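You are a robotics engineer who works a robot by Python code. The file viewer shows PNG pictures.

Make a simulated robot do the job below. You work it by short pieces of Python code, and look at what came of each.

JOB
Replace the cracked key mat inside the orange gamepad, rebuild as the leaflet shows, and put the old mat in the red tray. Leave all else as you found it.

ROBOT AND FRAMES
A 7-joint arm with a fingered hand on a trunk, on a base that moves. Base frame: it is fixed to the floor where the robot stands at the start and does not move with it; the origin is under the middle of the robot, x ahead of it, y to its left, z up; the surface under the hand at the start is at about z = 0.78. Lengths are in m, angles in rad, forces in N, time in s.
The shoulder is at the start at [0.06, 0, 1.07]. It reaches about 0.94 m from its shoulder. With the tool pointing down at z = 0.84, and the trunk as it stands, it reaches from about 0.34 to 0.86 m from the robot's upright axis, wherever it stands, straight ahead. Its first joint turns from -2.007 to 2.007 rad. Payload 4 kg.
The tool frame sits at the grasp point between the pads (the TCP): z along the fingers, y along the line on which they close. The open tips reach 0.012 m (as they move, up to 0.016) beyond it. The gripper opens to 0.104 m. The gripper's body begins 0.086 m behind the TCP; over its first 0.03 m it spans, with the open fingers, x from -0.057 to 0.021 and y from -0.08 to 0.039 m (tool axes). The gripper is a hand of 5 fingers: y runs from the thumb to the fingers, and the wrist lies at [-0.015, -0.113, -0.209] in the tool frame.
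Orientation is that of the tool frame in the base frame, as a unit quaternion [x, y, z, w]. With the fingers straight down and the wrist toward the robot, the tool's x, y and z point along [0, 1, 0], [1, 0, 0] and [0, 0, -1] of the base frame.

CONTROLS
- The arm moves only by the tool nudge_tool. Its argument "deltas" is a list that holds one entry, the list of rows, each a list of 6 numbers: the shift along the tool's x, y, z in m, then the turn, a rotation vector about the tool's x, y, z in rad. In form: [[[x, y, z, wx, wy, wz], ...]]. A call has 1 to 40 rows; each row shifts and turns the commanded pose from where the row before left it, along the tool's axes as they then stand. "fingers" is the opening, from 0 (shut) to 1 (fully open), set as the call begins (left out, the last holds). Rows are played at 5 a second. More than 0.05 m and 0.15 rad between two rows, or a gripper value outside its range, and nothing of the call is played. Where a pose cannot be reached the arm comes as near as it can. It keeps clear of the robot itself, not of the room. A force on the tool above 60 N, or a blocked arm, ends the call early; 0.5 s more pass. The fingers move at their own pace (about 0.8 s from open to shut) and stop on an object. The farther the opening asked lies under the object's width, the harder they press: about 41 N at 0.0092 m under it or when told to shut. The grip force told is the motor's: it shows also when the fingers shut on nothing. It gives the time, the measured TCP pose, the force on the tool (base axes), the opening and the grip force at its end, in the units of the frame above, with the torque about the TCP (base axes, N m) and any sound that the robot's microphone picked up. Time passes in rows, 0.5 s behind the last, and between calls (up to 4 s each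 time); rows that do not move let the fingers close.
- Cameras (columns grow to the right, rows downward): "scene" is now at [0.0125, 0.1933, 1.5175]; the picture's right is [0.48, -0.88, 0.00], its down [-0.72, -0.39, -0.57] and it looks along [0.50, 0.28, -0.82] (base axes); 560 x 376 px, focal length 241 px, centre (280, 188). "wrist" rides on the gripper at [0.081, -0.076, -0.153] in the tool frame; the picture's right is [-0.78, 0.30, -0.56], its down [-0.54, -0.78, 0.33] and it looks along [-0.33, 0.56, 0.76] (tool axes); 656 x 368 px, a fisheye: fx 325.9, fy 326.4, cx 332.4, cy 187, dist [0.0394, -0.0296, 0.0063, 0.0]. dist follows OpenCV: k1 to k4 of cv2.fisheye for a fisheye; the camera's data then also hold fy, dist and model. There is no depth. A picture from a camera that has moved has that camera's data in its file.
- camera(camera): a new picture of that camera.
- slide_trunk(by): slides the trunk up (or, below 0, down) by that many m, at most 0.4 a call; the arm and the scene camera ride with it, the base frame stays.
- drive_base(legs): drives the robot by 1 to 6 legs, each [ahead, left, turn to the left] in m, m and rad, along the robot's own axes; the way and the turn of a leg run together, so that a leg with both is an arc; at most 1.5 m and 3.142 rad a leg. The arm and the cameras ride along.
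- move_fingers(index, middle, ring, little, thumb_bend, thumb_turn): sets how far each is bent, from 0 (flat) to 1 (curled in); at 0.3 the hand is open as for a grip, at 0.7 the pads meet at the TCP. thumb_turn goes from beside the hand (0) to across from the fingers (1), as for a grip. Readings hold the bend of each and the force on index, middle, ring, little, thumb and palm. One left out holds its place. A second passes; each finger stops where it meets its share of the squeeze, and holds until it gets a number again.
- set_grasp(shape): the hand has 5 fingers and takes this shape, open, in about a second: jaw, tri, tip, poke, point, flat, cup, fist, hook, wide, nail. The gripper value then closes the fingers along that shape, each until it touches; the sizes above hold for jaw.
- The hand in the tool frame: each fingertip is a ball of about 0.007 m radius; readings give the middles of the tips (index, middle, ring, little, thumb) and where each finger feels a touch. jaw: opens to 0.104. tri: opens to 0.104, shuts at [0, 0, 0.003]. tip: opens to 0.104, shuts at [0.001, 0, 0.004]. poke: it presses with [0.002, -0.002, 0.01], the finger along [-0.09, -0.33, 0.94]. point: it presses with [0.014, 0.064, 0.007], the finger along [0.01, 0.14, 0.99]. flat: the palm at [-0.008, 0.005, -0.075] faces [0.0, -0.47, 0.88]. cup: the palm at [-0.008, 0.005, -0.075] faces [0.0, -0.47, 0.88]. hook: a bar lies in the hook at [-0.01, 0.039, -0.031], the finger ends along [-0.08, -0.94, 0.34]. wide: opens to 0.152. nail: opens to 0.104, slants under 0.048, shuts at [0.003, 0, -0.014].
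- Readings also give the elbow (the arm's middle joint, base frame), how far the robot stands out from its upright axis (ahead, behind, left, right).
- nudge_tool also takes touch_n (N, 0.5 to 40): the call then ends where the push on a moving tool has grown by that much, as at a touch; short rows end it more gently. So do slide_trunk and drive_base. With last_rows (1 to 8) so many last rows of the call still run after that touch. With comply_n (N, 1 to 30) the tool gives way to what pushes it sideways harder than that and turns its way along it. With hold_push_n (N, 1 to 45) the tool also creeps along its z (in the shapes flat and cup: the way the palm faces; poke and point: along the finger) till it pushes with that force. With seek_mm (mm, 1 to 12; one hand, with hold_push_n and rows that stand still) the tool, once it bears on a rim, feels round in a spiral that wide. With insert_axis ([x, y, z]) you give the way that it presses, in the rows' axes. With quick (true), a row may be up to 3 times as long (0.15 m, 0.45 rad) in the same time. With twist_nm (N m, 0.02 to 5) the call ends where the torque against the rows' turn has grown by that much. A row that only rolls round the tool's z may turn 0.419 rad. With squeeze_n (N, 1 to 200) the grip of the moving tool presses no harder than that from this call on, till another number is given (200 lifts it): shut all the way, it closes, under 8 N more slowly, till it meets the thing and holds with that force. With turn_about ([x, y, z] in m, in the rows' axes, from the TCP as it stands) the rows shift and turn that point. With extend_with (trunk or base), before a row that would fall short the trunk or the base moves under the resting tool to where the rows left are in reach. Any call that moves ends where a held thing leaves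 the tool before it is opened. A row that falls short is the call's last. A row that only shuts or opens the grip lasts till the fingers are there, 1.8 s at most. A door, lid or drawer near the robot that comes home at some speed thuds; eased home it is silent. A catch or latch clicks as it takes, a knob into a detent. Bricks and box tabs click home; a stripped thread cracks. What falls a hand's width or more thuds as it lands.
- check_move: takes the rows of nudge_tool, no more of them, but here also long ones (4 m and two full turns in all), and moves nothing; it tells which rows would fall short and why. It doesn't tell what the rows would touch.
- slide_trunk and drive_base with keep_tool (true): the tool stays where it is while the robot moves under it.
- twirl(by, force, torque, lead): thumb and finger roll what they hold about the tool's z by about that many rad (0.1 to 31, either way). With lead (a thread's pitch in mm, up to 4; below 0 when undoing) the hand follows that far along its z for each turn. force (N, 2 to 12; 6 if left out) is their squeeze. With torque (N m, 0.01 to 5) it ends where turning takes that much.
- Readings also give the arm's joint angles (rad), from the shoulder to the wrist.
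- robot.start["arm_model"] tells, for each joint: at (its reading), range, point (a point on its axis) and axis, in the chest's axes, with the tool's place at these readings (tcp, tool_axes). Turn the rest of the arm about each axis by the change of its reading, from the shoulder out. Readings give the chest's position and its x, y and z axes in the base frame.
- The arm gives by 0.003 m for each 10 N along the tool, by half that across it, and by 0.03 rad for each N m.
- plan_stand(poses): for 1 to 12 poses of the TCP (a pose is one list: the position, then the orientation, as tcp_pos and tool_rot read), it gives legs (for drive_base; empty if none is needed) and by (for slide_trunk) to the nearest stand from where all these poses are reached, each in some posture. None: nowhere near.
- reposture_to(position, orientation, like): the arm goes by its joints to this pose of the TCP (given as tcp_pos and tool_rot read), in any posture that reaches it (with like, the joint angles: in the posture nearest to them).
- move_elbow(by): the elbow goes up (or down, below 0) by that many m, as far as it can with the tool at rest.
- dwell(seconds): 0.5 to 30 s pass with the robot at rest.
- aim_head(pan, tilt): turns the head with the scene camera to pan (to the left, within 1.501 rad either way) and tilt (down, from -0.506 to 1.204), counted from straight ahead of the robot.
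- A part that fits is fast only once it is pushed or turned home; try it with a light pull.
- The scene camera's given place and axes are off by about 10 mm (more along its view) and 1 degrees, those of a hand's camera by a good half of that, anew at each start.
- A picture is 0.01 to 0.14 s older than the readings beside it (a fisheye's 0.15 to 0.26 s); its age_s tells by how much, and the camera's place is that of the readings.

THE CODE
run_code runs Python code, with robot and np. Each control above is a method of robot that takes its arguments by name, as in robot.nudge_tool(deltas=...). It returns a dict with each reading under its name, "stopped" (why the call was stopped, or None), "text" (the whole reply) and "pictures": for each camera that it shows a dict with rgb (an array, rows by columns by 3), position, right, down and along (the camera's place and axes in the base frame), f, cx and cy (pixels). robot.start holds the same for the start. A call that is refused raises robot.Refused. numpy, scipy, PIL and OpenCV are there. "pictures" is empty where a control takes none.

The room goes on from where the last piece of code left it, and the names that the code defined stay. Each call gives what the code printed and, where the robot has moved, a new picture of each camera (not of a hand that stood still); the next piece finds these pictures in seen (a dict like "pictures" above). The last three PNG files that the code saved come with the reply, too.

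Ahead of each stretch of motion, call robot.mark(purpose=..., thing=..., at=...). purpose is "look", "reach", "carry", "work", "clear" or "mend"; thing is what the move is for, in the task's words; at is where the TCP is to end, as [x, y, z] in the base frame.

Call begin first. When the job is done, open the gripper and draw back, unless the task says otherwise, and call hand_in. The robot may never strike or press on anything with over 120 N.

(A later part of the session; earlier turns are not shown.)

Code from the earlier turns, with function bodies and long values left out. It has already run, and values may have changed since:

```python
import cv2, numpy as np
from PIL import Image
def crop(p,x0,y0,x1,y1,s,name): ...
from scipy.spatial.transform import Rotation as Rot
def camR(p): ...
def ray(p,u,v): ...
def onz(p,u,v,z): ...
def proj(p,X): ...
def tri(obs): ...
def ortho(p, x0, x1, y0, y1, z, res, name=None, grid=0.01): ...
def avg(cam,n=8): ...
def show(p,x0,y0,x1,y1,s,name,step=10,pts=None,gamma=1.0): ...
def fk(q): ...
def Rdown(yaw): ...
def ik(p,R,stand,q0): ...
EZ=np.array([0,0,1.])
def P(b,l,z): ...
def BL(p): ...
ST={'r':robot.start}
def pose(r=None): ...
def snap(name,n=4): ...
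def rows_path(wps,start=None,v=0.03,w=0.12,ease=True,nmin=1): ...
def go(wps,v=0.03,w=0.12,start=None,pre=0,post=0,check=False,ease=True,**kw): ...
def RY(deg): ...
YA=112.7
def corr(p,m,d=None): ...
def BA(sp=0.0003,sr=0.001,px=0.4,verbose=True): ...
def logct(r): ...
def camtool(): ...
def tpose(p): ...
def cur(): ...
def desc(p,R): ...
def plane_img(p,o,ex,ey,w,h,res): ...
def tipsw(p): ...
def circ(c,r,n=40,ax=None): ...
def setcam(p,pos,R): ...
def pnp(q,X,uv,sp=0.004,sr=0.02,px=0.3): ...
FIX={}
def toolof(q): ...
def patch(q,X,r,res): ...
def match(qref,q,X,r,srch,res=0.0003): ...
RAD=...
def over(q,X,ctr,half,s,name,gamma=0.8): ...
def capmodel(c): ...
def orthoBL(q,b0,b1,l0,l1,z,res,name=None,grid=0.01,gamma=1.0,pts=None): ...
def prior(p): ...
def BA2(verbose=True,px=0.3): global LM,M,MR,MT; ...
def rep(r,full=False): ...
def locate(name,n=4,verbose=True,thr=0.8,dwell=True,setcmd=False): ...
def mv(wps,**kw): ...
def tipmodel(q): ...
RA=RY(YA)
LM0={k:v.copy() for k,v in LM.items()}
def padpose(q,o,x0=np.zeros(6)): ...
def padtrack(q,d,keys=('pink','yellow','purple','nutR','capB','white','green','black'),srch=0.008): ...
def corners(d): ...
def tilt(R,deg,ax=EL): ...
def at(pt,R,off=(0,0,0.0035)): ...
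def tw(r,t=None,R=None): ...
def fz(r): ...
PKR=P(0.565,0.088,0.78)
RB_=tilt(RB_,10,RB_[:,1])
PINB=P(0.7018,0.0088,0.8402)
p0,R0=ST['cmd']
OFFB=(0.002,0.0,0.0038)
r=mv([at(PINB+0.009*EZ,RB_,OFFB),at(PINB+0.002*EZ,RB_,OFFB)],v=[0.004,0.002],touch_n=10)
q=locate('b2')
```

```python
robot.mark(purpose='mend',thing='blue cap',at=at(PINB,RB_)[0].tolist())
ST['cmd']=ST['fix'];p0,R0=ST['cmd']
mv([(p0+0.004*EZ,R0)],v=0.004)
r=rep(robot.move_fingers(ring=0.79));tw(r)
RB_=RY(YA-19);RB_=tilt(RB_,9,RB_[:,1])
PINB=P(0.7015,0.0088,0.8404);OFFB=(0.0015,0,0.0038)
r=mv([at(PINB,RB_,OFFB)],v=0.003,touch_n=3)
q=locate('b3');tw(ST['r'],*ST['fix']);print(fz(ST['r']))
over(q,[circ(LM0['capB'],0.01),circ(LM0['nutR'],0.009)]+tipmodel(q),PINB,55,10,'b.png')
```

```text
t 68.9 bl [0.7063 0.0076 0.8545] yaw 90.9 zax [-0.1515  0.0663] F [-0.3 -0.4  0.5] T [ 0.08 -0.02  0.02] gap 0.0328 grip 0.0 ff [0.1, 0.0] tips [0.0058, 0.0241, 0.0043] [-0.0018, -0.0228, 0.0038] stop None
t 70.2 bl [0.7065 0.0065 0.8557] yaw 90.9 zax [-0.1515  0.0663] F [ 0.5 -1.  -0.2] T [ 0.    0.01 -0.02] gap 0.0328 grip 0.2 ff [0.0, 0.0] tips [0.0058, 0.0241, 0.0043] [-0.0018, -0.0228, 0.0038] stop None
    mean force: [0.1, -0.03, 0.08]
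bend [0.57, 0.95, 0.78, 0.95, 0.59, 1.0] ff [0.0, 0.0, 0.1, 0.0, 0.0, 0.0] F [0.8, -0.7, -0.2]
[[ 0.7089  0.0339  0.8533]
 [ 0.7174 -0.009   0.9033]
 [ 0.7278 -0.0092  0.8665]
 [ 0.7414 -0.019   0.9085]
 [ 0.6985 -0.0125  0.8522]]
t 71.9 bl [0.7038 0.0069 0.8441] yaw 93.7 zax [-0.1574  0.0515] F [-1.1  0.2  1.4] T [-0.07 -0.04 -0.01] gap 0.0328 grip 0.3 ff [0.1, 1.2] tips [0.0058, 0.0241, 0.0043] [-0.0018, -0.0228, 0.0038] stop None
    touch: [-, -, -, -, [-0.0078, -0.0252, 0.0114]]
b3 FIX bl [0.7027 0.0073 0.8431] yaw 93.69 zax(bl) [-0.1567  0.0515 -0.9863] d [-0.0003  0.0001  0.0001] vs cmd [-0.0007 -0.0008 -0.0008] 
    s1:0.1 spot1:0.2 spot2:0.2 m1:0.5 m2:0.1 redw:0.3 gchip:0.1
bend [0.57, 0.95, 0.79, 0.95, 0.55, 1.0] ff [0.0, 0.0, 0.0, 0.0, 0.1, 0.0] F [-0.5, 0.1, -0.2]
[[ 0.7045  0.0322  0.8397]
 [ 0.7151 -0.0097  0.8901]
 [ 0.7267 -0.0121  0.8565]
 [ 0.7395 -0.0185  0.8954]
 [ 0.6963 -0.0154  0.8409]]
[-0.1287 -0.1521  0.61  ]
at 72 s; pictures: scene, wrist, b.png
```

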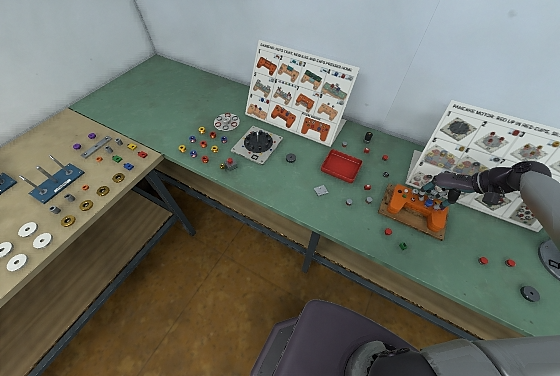

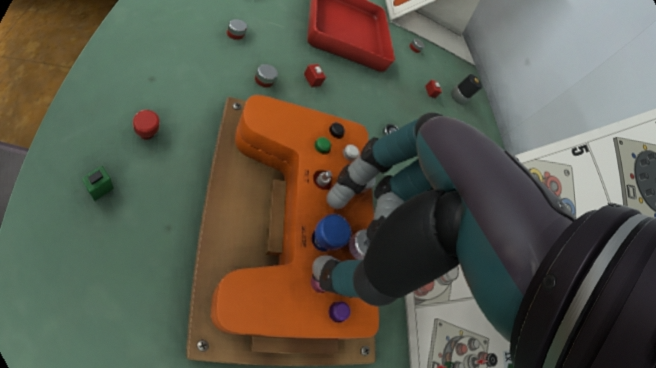

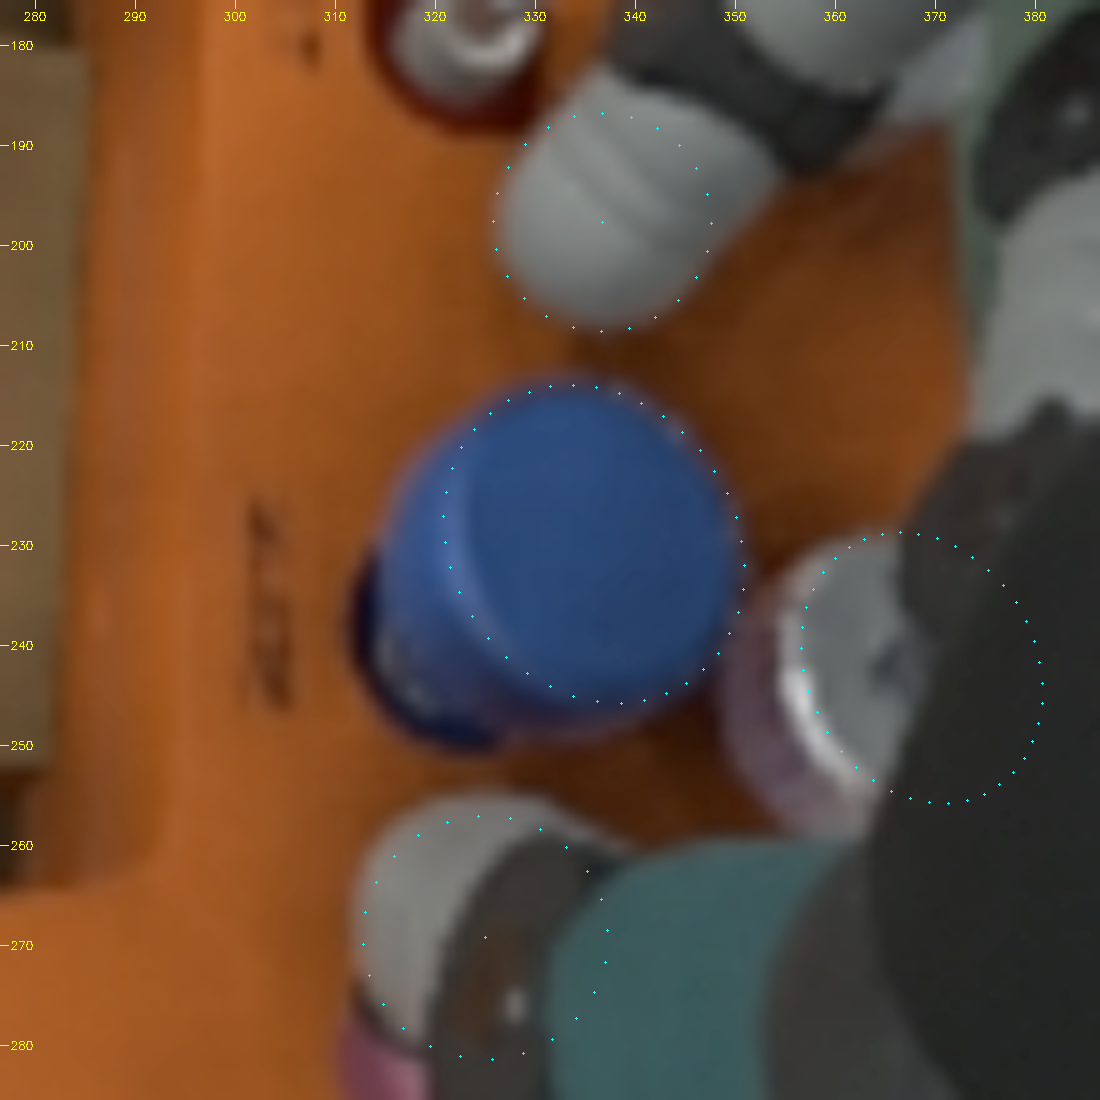

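```python
robot.mark(purpose='work',thing='blue cap',at=(at(PINB,RB_)[0]+0.008*EZ).tolist())
r=rep(robot.move_fingers(index=0.72,thumb_bend=0.72));tw(r,*ST['fix'])
r=rep(robot.move_fingers(ring=0.68));tw(r,*ST['fix']);print(fz(r))
```

```text
t 73.7 bl [0.7034 0.0046 0.8439] yaw 93.7 zax [-0.1538  0.0501] F [-1.2 -4.1  2.9] T [-0.05  0.   -0.03] gap 0.0151 grip 10.8 ff [8.5, 13.4] tips [0.0081, 0.021, 0.0053] [-0.0018, -0.0068, 0.0028] stop None
    mean force: [0.28, -2.23, 1.63]
    touch: [[0.0051, 0.0178, 0.0049], -, -, -, [-0.0021, -0.0018, 0.0038]]
    heard: pop
bend [0.57, 0.95, 0.79, 0.95, 0.7, 1.0] ff [8.5, 0.0, 0.1, 0.1, 13.4, 0.0] F [0.5, -4.2, 2.9]
[[ 0.7012  0.0301  0.8391]
 [ 0.7158 -0.0082  0.8908]
 [ 0.7267 -0.0121  0.8565]
 [ 0.7395 -0.0185  0.8954]
 [ 0.7018  0.0005  0.84  ]]
t 75.1 bl [0.7032 0.0048 0.8451] yaw 93.7 zax [-0.1494  0.0505] F [-0.8 -2.7  3.2] T [-0.06 -0.16 -0.02] gap 0.015 grip 12.2 ff [6.8, 9.9] tips [0.0082, 0.0192, 0.0065] [-0.0018, -0.0097, 0.0021] stop None
    mean force: [0.23, -2.22, 2.53]
    touch: [[0.0052, 0.0148, 0.0055], -, [-0.0292, 0.0011, -0.0004], -, [-0.0006, -0.0047, 0.0026]]
bend [0.59, 0.95, 0.73, 0.95, 0.67, 1.0] ff [6.8, 0.0, 7.6, 0.0, 9.9, 0.1] F [0.3, -2.8, 3.2]
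[[ 0.7003  0.0285  0.838 ]
 [ 0.7158 -0.0082  0.8908]
 [ 0.7304  0.0021  0.8451]
 [ 0.7395 -0.0185  0.8954]
 [ 0.7009 -0.0023  0.8407]]
[-0.6445 -2.1368  2.53  ]
at 75 s; pictures: scene, wrist
```

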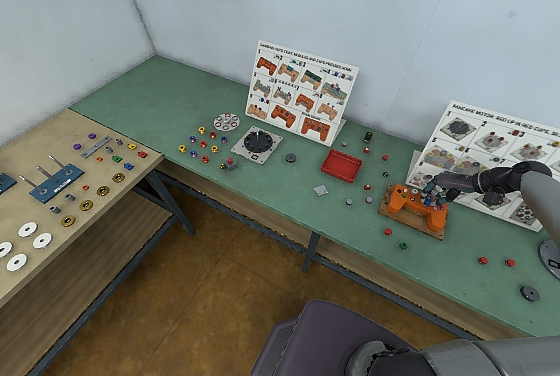

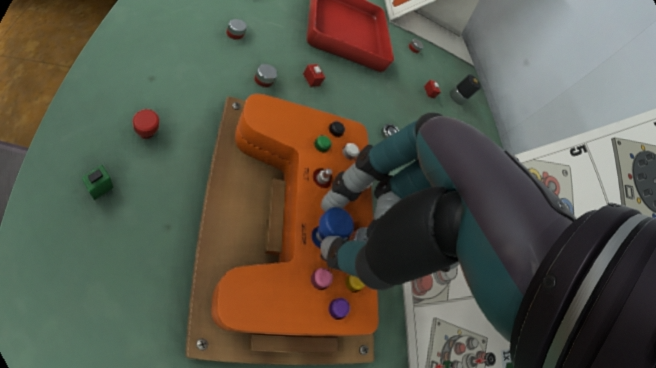

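```python
q=locate('b4');tw(ST['r'],*ST['fix']);print(fz(ST['r']),ST['r']['text'])
over(q,[circ(LM0['capB'],0.01),circ(LM0['nutR'],0.009)]+tipmodel(q),PINB,55,10,'b.png')
```

```text
b4 FIX bl [0.703  0.006  0.8443] yaw 93.60 zax(bl) [-0.1487  0.0509 -0.9876] d [-0.001   0.0008  0.0009] vs cmd [-0.0005 -0.0022  0.0004] 
    s1:0.1 s2:0.2 spot1:0.2 spot2:0.1 m1:0.7 m2:0.2 redw:0.0 gchip:0.2
bend [0.59, 0.95, 0.73, 0.95, 0.67, 1.0] ff [7.5, 0.1, 7.4, 0.0, 9.4, 0.1] F [1.7, -2.7, 4.1]
[[ 0.7006  0.0271  0.8392]
 [ 0.7156 -0.0096  0.8922]
 [ 0.729   0.0001  0.8469]
 [ 0.7393 -0.0199  0.897 ]
 [ 0.7014 -0.0029  0.8415]]
[-0.0768 -3.2414  3.49  ] time: 75.6
tcp_pos: [0.6481, 0.2764, 0.8432]
tool_rot: [-0.031, 0.996, -0.003, -0.079]
wrist_force: [1.7, -2.7, 4.1]
mean force: [1.18, -3.02, 3.49]
wrist_torque: [0.07, -0.17, -0.04]
finger_gap: 0.015
grip_force: 11.8
shape: fingers
bend: [0.59, 0.95, 0.73, 0.95, 0.67, 1.0]
finger forces: [7.5, 0.1, 7.4, 0.0, 9.4, 0.1]
fingertips: [[0.0082, 0.0192, 0.0065], [-0.0093, -0.0106, -0.0499], [-0.0258, 0.003, -0.0067], [-0.034, -0.0126, -0.0587], [-0.0018, -0.0089, 0.0026]]
touch: [[0.0048, 0.0151, 0.0053], -, [-0.0288, 0.0015, -0.0007], -, [-0.0009, -0.0039, 0.0027]]
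joint angles: [0.864, 1.41, 1.271, 1.211, -0.646, 1.141, -1.115]
elbow: [0.435, -0.0487, 1.1257]
trunk travel left (down, up): [-0.65, 0.34]
robot x, y, heading: [0.0703, 0.0858, 0.39]
stands out: [0.683, 0.276, 0.276, 0.34]
chest position: [0.0727, 0.085, 1.0693]
chest axes: [[0.9242, 0.3818, -0.0016], [-0.3818, 0.9242, 0.0008], [0.0018, -0.0001, 1.0]]
head pan, tilt: [0.501, 0.956]
at 76 s; pictures: scene, wrist, b.png
```

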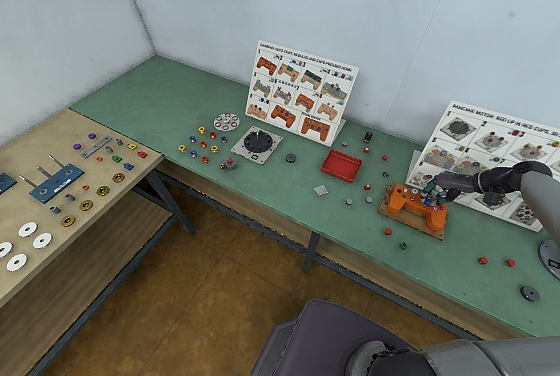

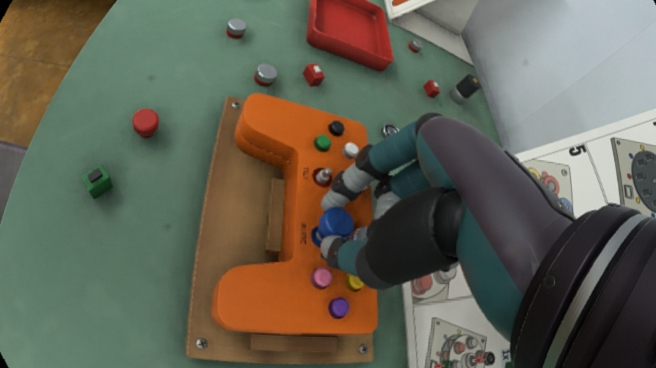

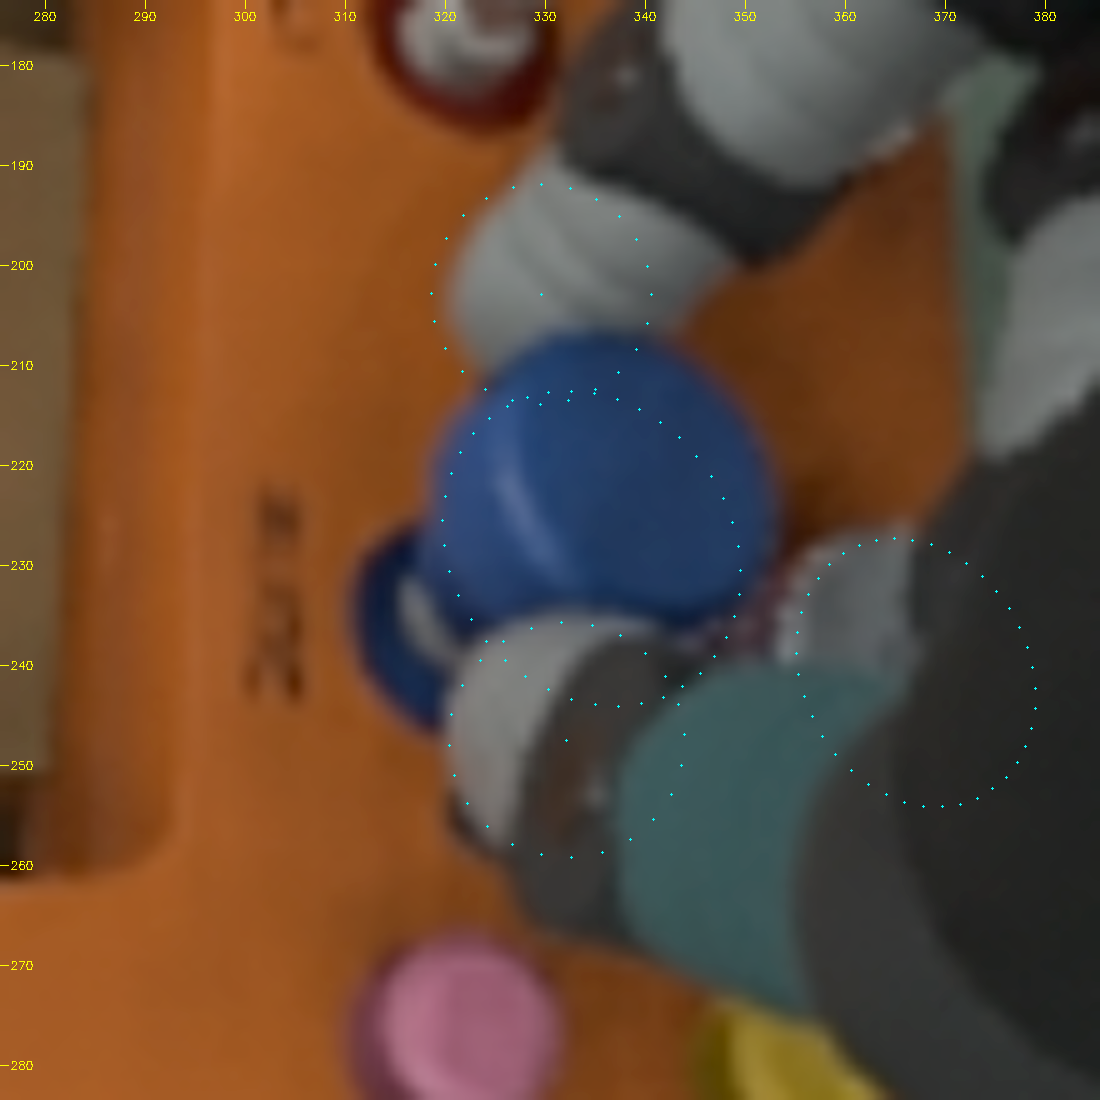

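```python
r=mv([at(PINB+P(0,-0.001,0.0025),RB_,OFFB)],v=0.001,ease=False,post=3,touch_n=12);tw(r);print(fz(r))
```

```text
t 77.1 bl [0.7031 0.0046 0.8475] yaw 93.6 zax [-0.1455  0.0492] F [-1.1 -2.4  4.3] T [-0.06 -0.13 -0.06] gap 0.0151 grip 12.2 ff [9.3, 9.6] tips [0.0074, 0.0211, 0.0066] [-0.0016, -0.0075, 0.0014] stop None
    mean force: [-0.29, -2.0, 4.29]
    touch: [[0.0064, 0.0187, 0.0048], -, [-0.0292, 0.0023, 0.0028], -, [-0.0011, -0.0021, 0.0017]]
    heard: pop
bend [0.57, 0.95, 0.72, 0.95, 0.66, 1.0] ff [9.3, 0.0, 6.1, 0.1, 9.6, 0.0] F [-0.1, -2.6, 4.3]
[[ 0.7024  0.0298  0.8411]
 [ 0.7161 -0.0084  0.8942]
 [ 0.7311  0.003   0.8466]
 [ 0.7398 -0.0187  0.8991]
 [ 0.7023 -0.0004  0.8448]]
[-1.0393 -1.7332  4.29  ]
at 77 s; pictures: scene, wrist
```

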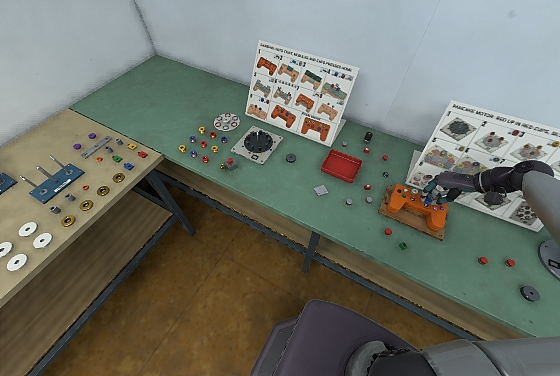

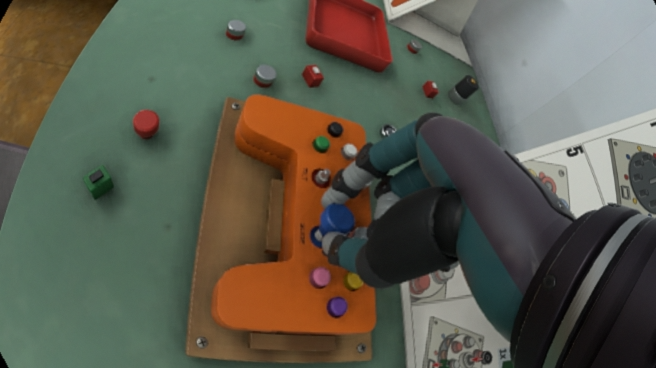

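```python
RAD.pop('capB',None)
r=mv([at(PINB+P(0,-0.002,0.009),RB_,OFFB)],v=0.0015,ease=False,post=3,touch_n=9);tw(r);print(fz(r))
q=locate('b5')
over(q,tipmodel(q),PINB,55,10,'b.png')
```

```text
t 79.3 bl [0.7029 0.0033 0.8531] yaw 93.6 zax [-0.1475  0.05  ] F [-1.  -0.5  3.1] T [ 0.02 -0.09 -0.01] gap 0.0151 grip 10.5 ff [9.2, 9.5] tips [0.0074, 0.0211, 0.0066] [-0.0016, -0.0075, 0.0014] stop None
    mean force: [0.04, 0.04, 0.84]
    touch: [[0.0062, 0.0179, 0.0047], -, [-0.0315, 0.0123, 0.0084], -, [-0.002, -0.0022, 0.0018]]
bend [0.57, 0.95, 0.65, 0.95, 0.66, 1.0] ff [9.2, 0.1, 3.2, 0.0, 9.5, 0.1] F [-0.7, -0.8, 3.1]
[[ 0.7024  0.0288  0.8476]
 [ 0.7161 -0.0094  0.9007]
 [ 0.7354  0.0109  0.848 ]
 [ 0.7398 -0.0197  0.9056]
 [ 0.7023 -0.0014  0.8513]]
[0.0523 0.0215 0.84  ]
b5 FIX bl [0.7039 0.0043 0.8535] yaw 93.45 zax(bl) [-0.1471  0.0509 -0.9878] d [ 0.0005 -0.0005  0.002 ] vs cmd [ 0.0005 -0.0018  0.0006] 
    s1:0.2 s2:0.3 spot1:0.2 spot2:0.1 m1:0.6 m2:0.3 redw:0.2 gchip:0.1
at 80 s; pictures: scene, wrist, b.png
```

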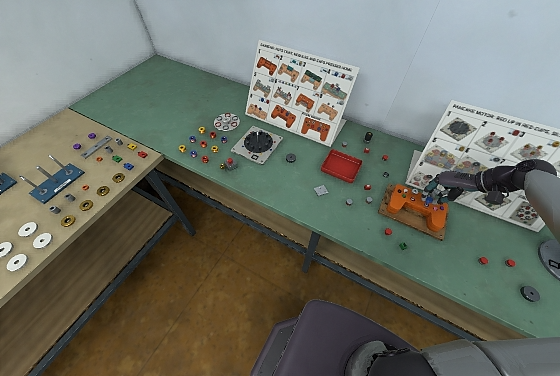

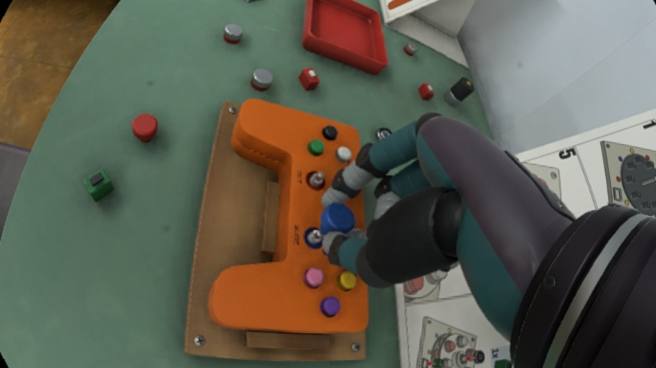

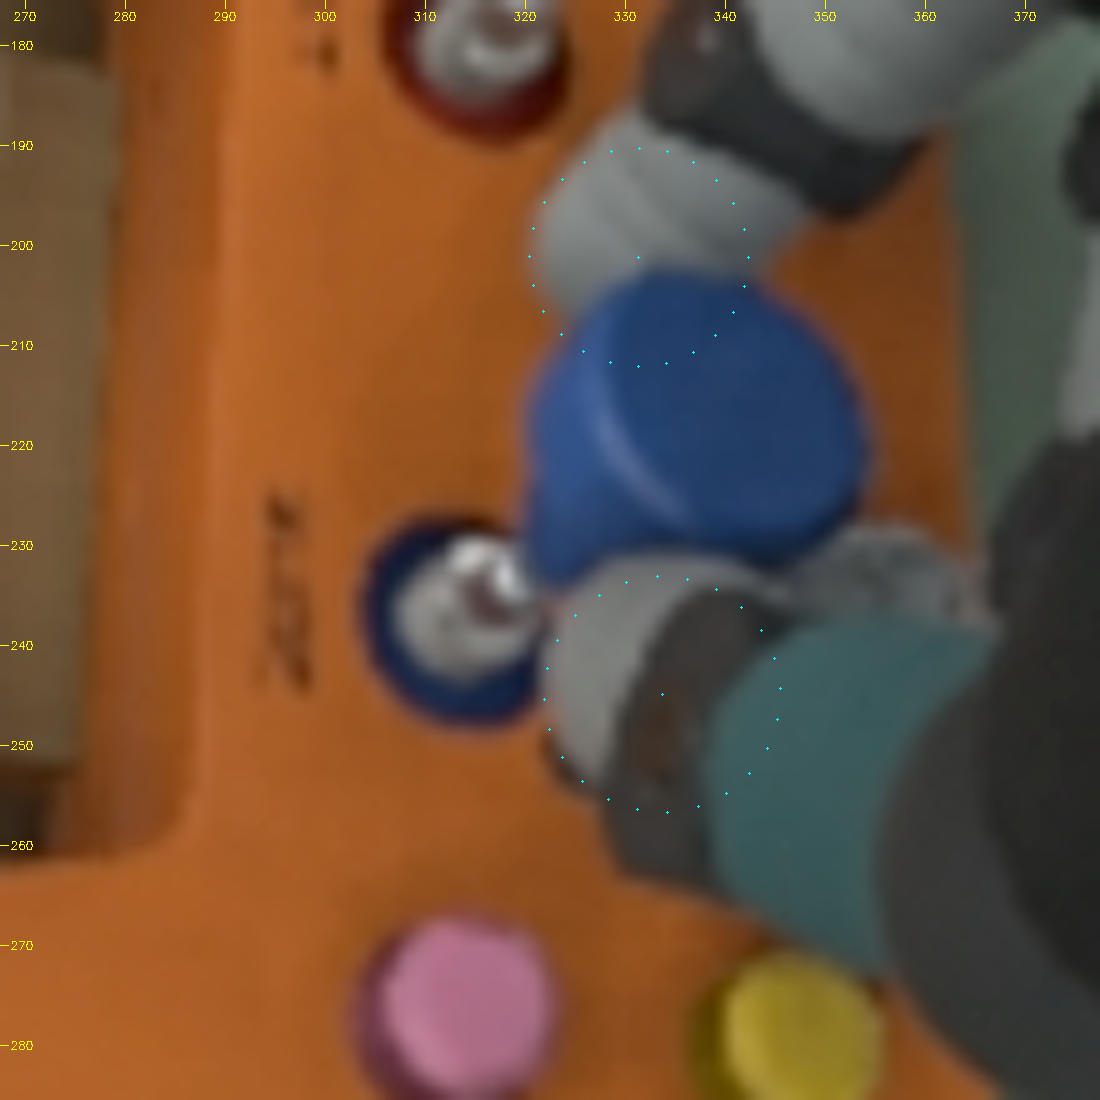

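```python
def capm(top,ax=EZ,prof=((0,0.009),(0.001,0.01),(0.005,0.01),(0.015,0.0065))):
    ax=ax/np.linalg.norm(ax);return [circ(top-h*ax,r,36,ax) for h,r in prof]
cR=onz(FIX['b3'],146.8,121,0.795);print(BL(cR))
top=onz(q,340.6,215.5,0.8535);print(BL(top))
ims=[over(FIX['b3'],capm(cR),cR,25,12,None),over(FIX['b3'],capm(LM0['capB']),LM0['capB'],25,12,None)]
for tb,tl in ((0.05,0.25),(0.15,0.3)):
    ims.append(over(q,capm(top,P(tb,tl,1)),top,25,12,None))
Image.fromarray(np.vstack([np.hstack(ims[:2]),np.hstack(ims[2:])])).save('a.png')
```

```text
[0.5677 0.0863 0.795 ]
[0.7068 0.0158 0.8535]
at 80 s; pictures: a.png
```

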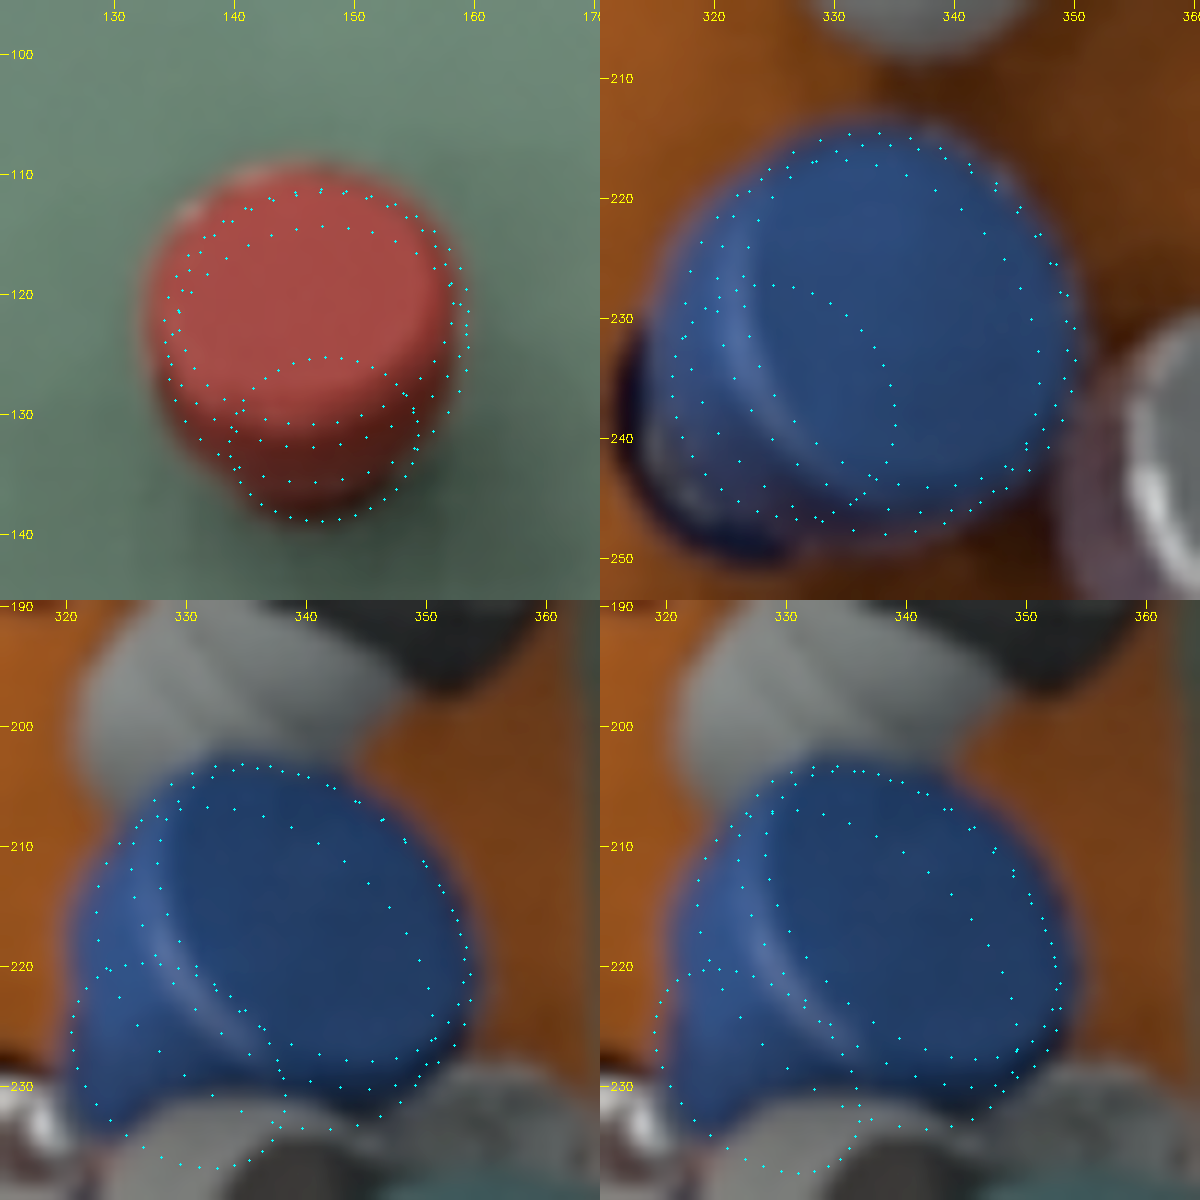

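```python
t0,R0=ST['fix'];ST['cmd']=ST['fix']
axw=P(0.07,0.27,1);axw/=np.linalg.norm(axw)
cen_t=R0.T@(top-0.0035*axw-t0);print('cap centre in tool',cen_t)
rv=np.cross(axw,EZ);rv=rv/np.linalg.norm(rv)*np.radians(12.5);R1=Rot.from_rotvec(rv).as_matrix()@R0
PKB=P(0.565,-0.022,0.78)
robot.mark(purpose='carry',thing='blue cap',at=at(PKB+0.0115*EZ,R1,cen_t)[0].tolist())
r=mv([(t0+0.016*EZ,R0)],v=0.006)
r=rep(robot.move_fingers(ring=0.9));tw(r)
r=mv([at(P(0.62,-0.015,0.862),R1,cen_t),at(PKB+0.04*EZ,R1,cen_t),at(PKB+0.018*EZ,R1,cen_t)],v=[0.025,0.025,0.008],post=2);tw(r)
r=mv([at(PKB+0.006*EZ,R1,cen_t)],v=0.0015,ease=False,touch_n=2)
q=locate('b6');tw(ST['r'],*ST['fix']);print(fz(ST['r']),ST['r']['text'].split('touch')[1][:150])
t,R=ST['fix'];c=t+R@cen_t;print(BL(c))
over(q,capm(c+0.0035*EZ),c,45,12,'b.png')
```

```text
cap centre in tool [0.0005 0.0108 0.0035]
t 81.2 bl [0.704  0.0047 0.8688] yaw 93.6 zax [-0.15    0.0488] F [-0.6 -0.5  0.2] T [0.02 0.01 0.04] gap 0.0151 grip 9.4 ff [9.2, 9.5] tips [0.0074, 0.0211, 0.0066] [-0.0016, -0.0075, 0.0014] stop None
    touch: [[0.0056, 0.0174, 0.0052], -, -, -, [-0.0015, -0.002, 0.0025]]
t 82.2 bl [0.7041 0.0046 0.8687] yaw 93.6 zax [-0.15    0.0488] F [-0.4  0.3 -0.6] T [ 0.01 -0.04  0.01] gap 0.0151 grip 9.5 ff [9.3, 9.5] tips [0.0074, 0.0211, 0.0066] [-0.0016, -0.0075, 0.0014] stop None
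    mean force: [0.13, -0.12, -0.08]
    touch: [[0.006, 0.0179, 0.0051], -, -, -, [-0.0004, -0.0018, 0.0021]]
bend [0.57, 0.95, 0.79, 0.95, 0.66, 1.0] ff [9.3, 0.0, 0.1, 0.1, 9.5, 0.0] F [-0.5, 0.1, -0.6]
[[ 0.703   0.027   0.8642]
 [ 0.7165 -0.0112  0.9174]
 [ 0.7234 -0.0191  0.8806]
 [ 0.7401 -0.0216  0.9222]
 [ 0.7028 -0.0032  0.8679]]
t 85.3 bl [ 0.5617 -0.0339  0.7979] yaw 93.4 zax [-0.1038  0.2542] F [-0.6  0.1  0.7] T [ 0.    0.   -0.03] gap 0.015 grip 9.4 ff [9.2, 9.5] tips [0.0074, 0.0211, 0.0066] [-0.0016, -0.0075, 0.0014] stop None
    mean force: [0.24, -0.12, 0.16]
    touch: [[0.0056, 0.0183, 0.0045], -, -, -, [-0.0008, -0.0028, 0.0017]]
bend [0.57, 0.95, 0.8, 0.95, 0.66, 1.0] ff [9.2, 0.0, 0.1, 0.1, 9.5, 0.0] F [-0.6, -0.1, 0.7]
[[ 0.5615 -0.0097  0.7984]
 [ 0.5723 -0.0584  0.8431]
 [ 0.5812 -0.0588  0.8076]
 [ 0.5957 -0.0697  0.8469]
 [ 0.5612 -0.04    0.7957]]
t 87.1 bl [ 0.563  -0.0335  0.793 ] yaw 93.4 zax [-0.1038  0.2542] F [-0.4 -0.3 -0.1] T [0.01 0.02 0.  ] gap 0.015 grip 9.8 ff [9.4, 9.9] tips [0.0089, 0.0215, 0.0057] [-0.0025, -0.006, 0.0011] stop stopped in row 7: the force on the tool changed by as much as was asked; the commanded pose now lies on the row's line, as far along as the tool got
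    touch: [[0.006, 0.0186, 0.005], -, -, -, [-0.002, -0.0004, 0.0022]]
    stopped in row 7: the force on the tool changed by as much as was asked; the commanded pose now lies on the row's line, as far along as the tool got
b6 FIX bl [ 0.5629 -0.0336  0.7929] yaw 93.26 zax(bl) [-0.1014  0.2548 -0.9617] d [ 0.0005 -0.0004  0.0004] vs cmd [ 0.0006 -0.0006  0.0059] 
    spot1:0.2 redw:0.1 mc2:0.3 mc3:0.2
bend [0.57, 0.95, 0.8, 0.95, 0.66, 1.0] ff [9.5, 0.1, 0.1, 0.0, 10.0, 0.1] F [-0.1, -0.2, -0.5]
[[ 0.561  -0.0098  0.7935]
 [ 0.5733 -0.0588  0.837 ]
 [ 0.582  -0.0593  0.8014]
 [ 0.5967 -0.0701  0.8407]
 [ 0.5632 -0.0396  0.7901]]
[0.0924 0.0914 0.73  ] : [[0.0059, 0.0179, 0.0052], -, -, -, [-0.0004, -0.0014, 0.0023]]
joint angles: [1.332, 1.545, 1.258, 1.63, -0.627, 1.037, -1.314]
elbow: [0.3328, -0.
[ 0.5656 -0.0226  0.7919]
at 88 s; pictures: scene, wrist, b.png
```

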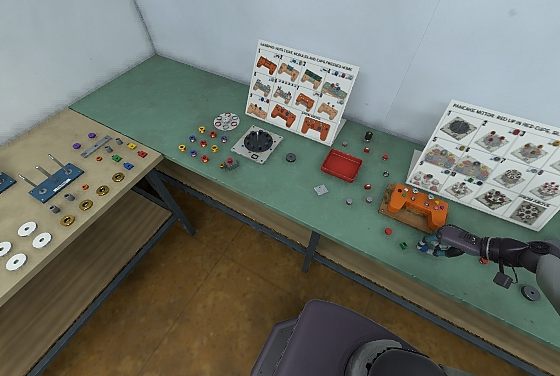

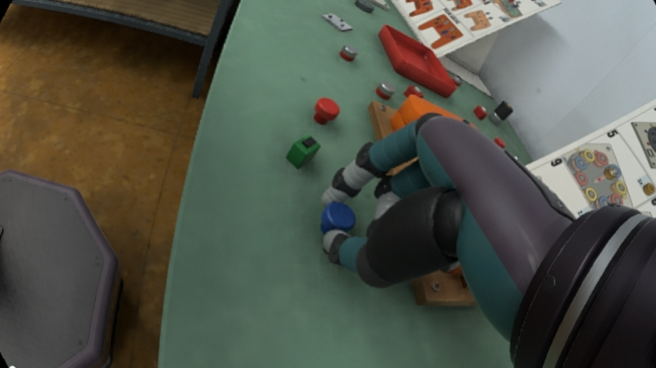

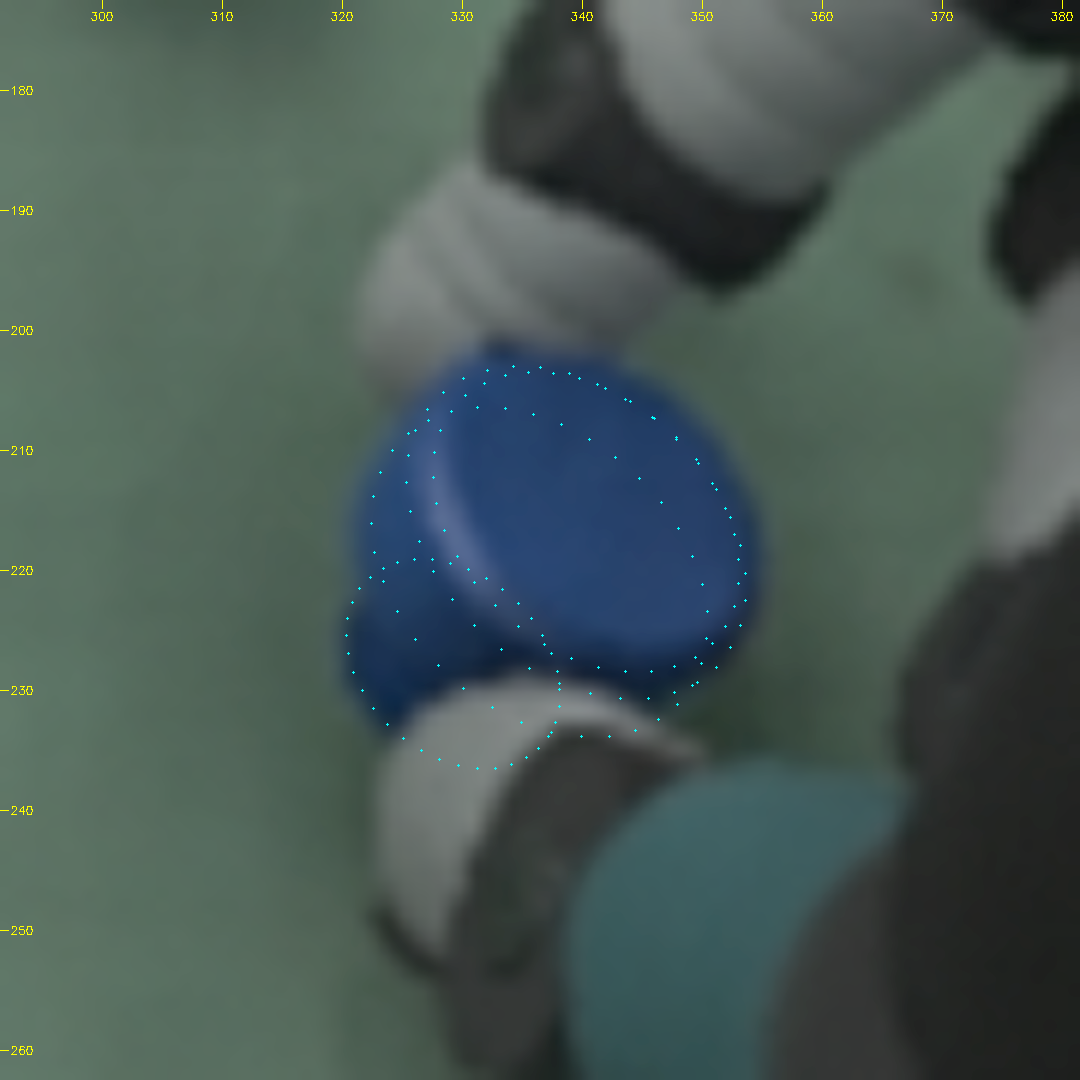

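```python
ST['cmd']=ST['fix'];t0,R0=ST['cmd']
robot.mark(purpose='clear',thing='blue cap',at=(t0+0.03*EZ).tolist())
r=rep(robot.move_fingers(index=0.51,thumb_bend=0.62,ring=0.95));tw(r)
r=mv([(t0+0.03*EZ,R0)],v=0.012)
NUTR=P(0.7268,0.0053,0.840)
robot.mark(purpose='reach',thing='right nut',at=(NUTR-0.002*EZ).tolist())
r=mv([(P(0.60,-0.02,0.865),RY(YA-10)),(NUTR+P(-0.02,0,0.035),RA),(NUTR+0.022*EZ,RA)],v=[0.025,0.03,0.01],fingers=0.28)
print(r['shape'],r['fingertips'])
q=locate('n1');
over(q,[circ(LM0['nutL'],0.009),circ(LM0['nutR'],0.009)]+tipmodel(q),NUTR+P(-0.01,0.01,0),75,8,'b.png')
```

```text
t 89.0 bl [ 0.5629 -0.0346  0.7935] yaw 93.4 zax [-0.1009  0.2511] F [-0.3 -1.3  1.5] T [-0.04 -0.06  0.02] gap 0.0247 grip 1.4 ff [0.1, 2.0] tips [0.0088, 0.0299, 0.006] [-0.0011, -0.0091, 0.0022] stop None
    mean force: [0.29, -0.68, 3.67]
    touch: [-, -, -, -, [-0.0072, -0.0105, 0.0104]]
bend [0.51, 0.95, 0.86, 0.95, 0.68, 1.0] ff [0.1, 0.0, 0.0, 0.1, 2.0, 0.0] F [0.2, -1.3, 1.5]
[[ 0.5637 -0.002   0.7949]
 [ 0.5733 -0.0588  0.837 ]
 [ 0.5807 -0.0694  0.8155]
 [ 0.5967 -0.0701  0.8407]
 [ 0.5608 -0.0418  0.7887]]
t 90.6 bl [ 0.5623 -0.0343  0.8212] yaw 93.3 zax [-0.0999  0.253 ] F [-0.2  0.1 -0.6] T [ 0.01 -0.    0.01] gap 0.0356 grip 0.1 ff [0.1, 0.1] tips [0.0066, 0.0314, 0.0043] [-0.0022, -0.0176, 0.003] stop None
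t 93.4 bl [0.7241 0.0054 0.862 ] yaw 112.8 zax [0.0063 0.0008] F [ 0.5 -0.5 -0.1] T [ 0.01 -0.01 -0.01] gap 0.0286 grip 0.1 ff [0.0, 0.0] tips [-0.0005, 0.0218, 0.0041] [-0.0001, -0.023, 0.0033] stop None
tip [[-0.0005, 0.0218, 0.0041], [-0.0086, -0.0045, -0.0463], [-0.0252, -0.0067, -0.0558], [-0.0361, -0.0086, -0.0619], [-0.0001, -0.023, 0.0033]]
n1 FIX bl [0.7243 0.0058 0.8624] yaw 112.75 zax(bl) [ 0.0069  0.0006 -1.    ] d [-0.0003  0.0005  0.0002] vs cmd [-0.0025  0.0005  0.0004] 
    spot1:0.1 spot2:0.1 m1:0.2 m2:0.2 redw:0.2 gchip:0.1 mc2:0.1 mc3:0.1
at 94 s; pictures: scene, wrist, b.png
```

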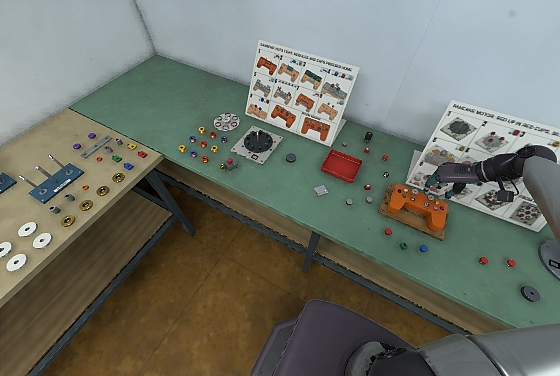

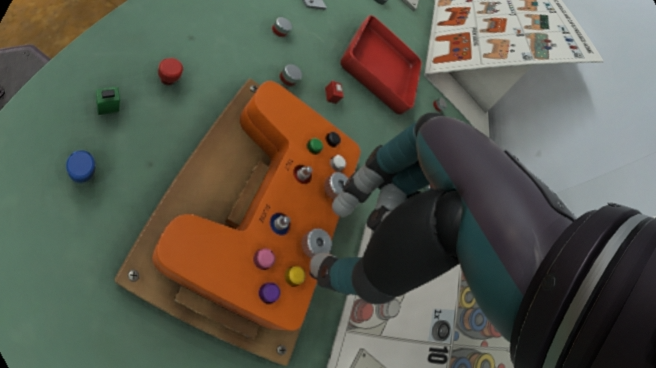

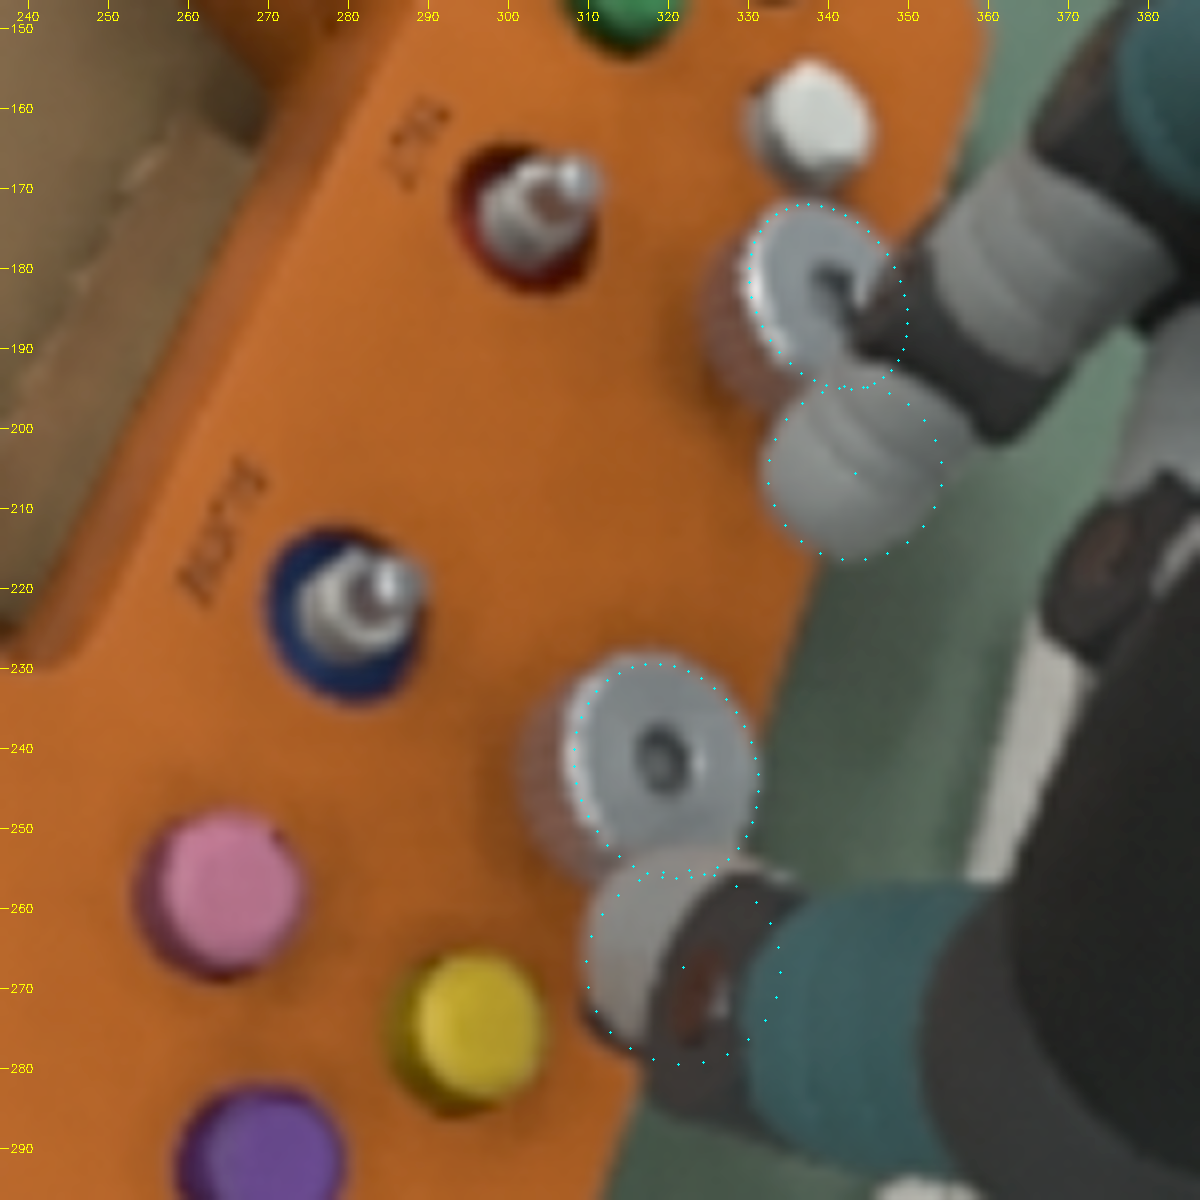

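```python
ims=[]
for v in ('n1','b5','b1'):
    ims.append(orthoBL(FIX[v],0.68,0.75,-0.05,0.11,0.8265,0.000125,None,0.005,gamma=0.8))
Image.fromarray(np.vstack(ims[:2])).save('a.png')
c=P(0.7268,0.0053,0.8397)
ims=[over(FIX[v],[circ(c,0.0095),circ(c-0.008*EZ,0.0095),circ(c-0.013*EZ,0.006)],c,25,12,None) for v in ('n1','b2','r1','v4c')]
Image.fromarray(np.vstack([np.hstack(ims[:2]),np.hstack(ims[2:])])).save('b.png')
```

```text
at 94 s; pictures: a.png, b.png
```

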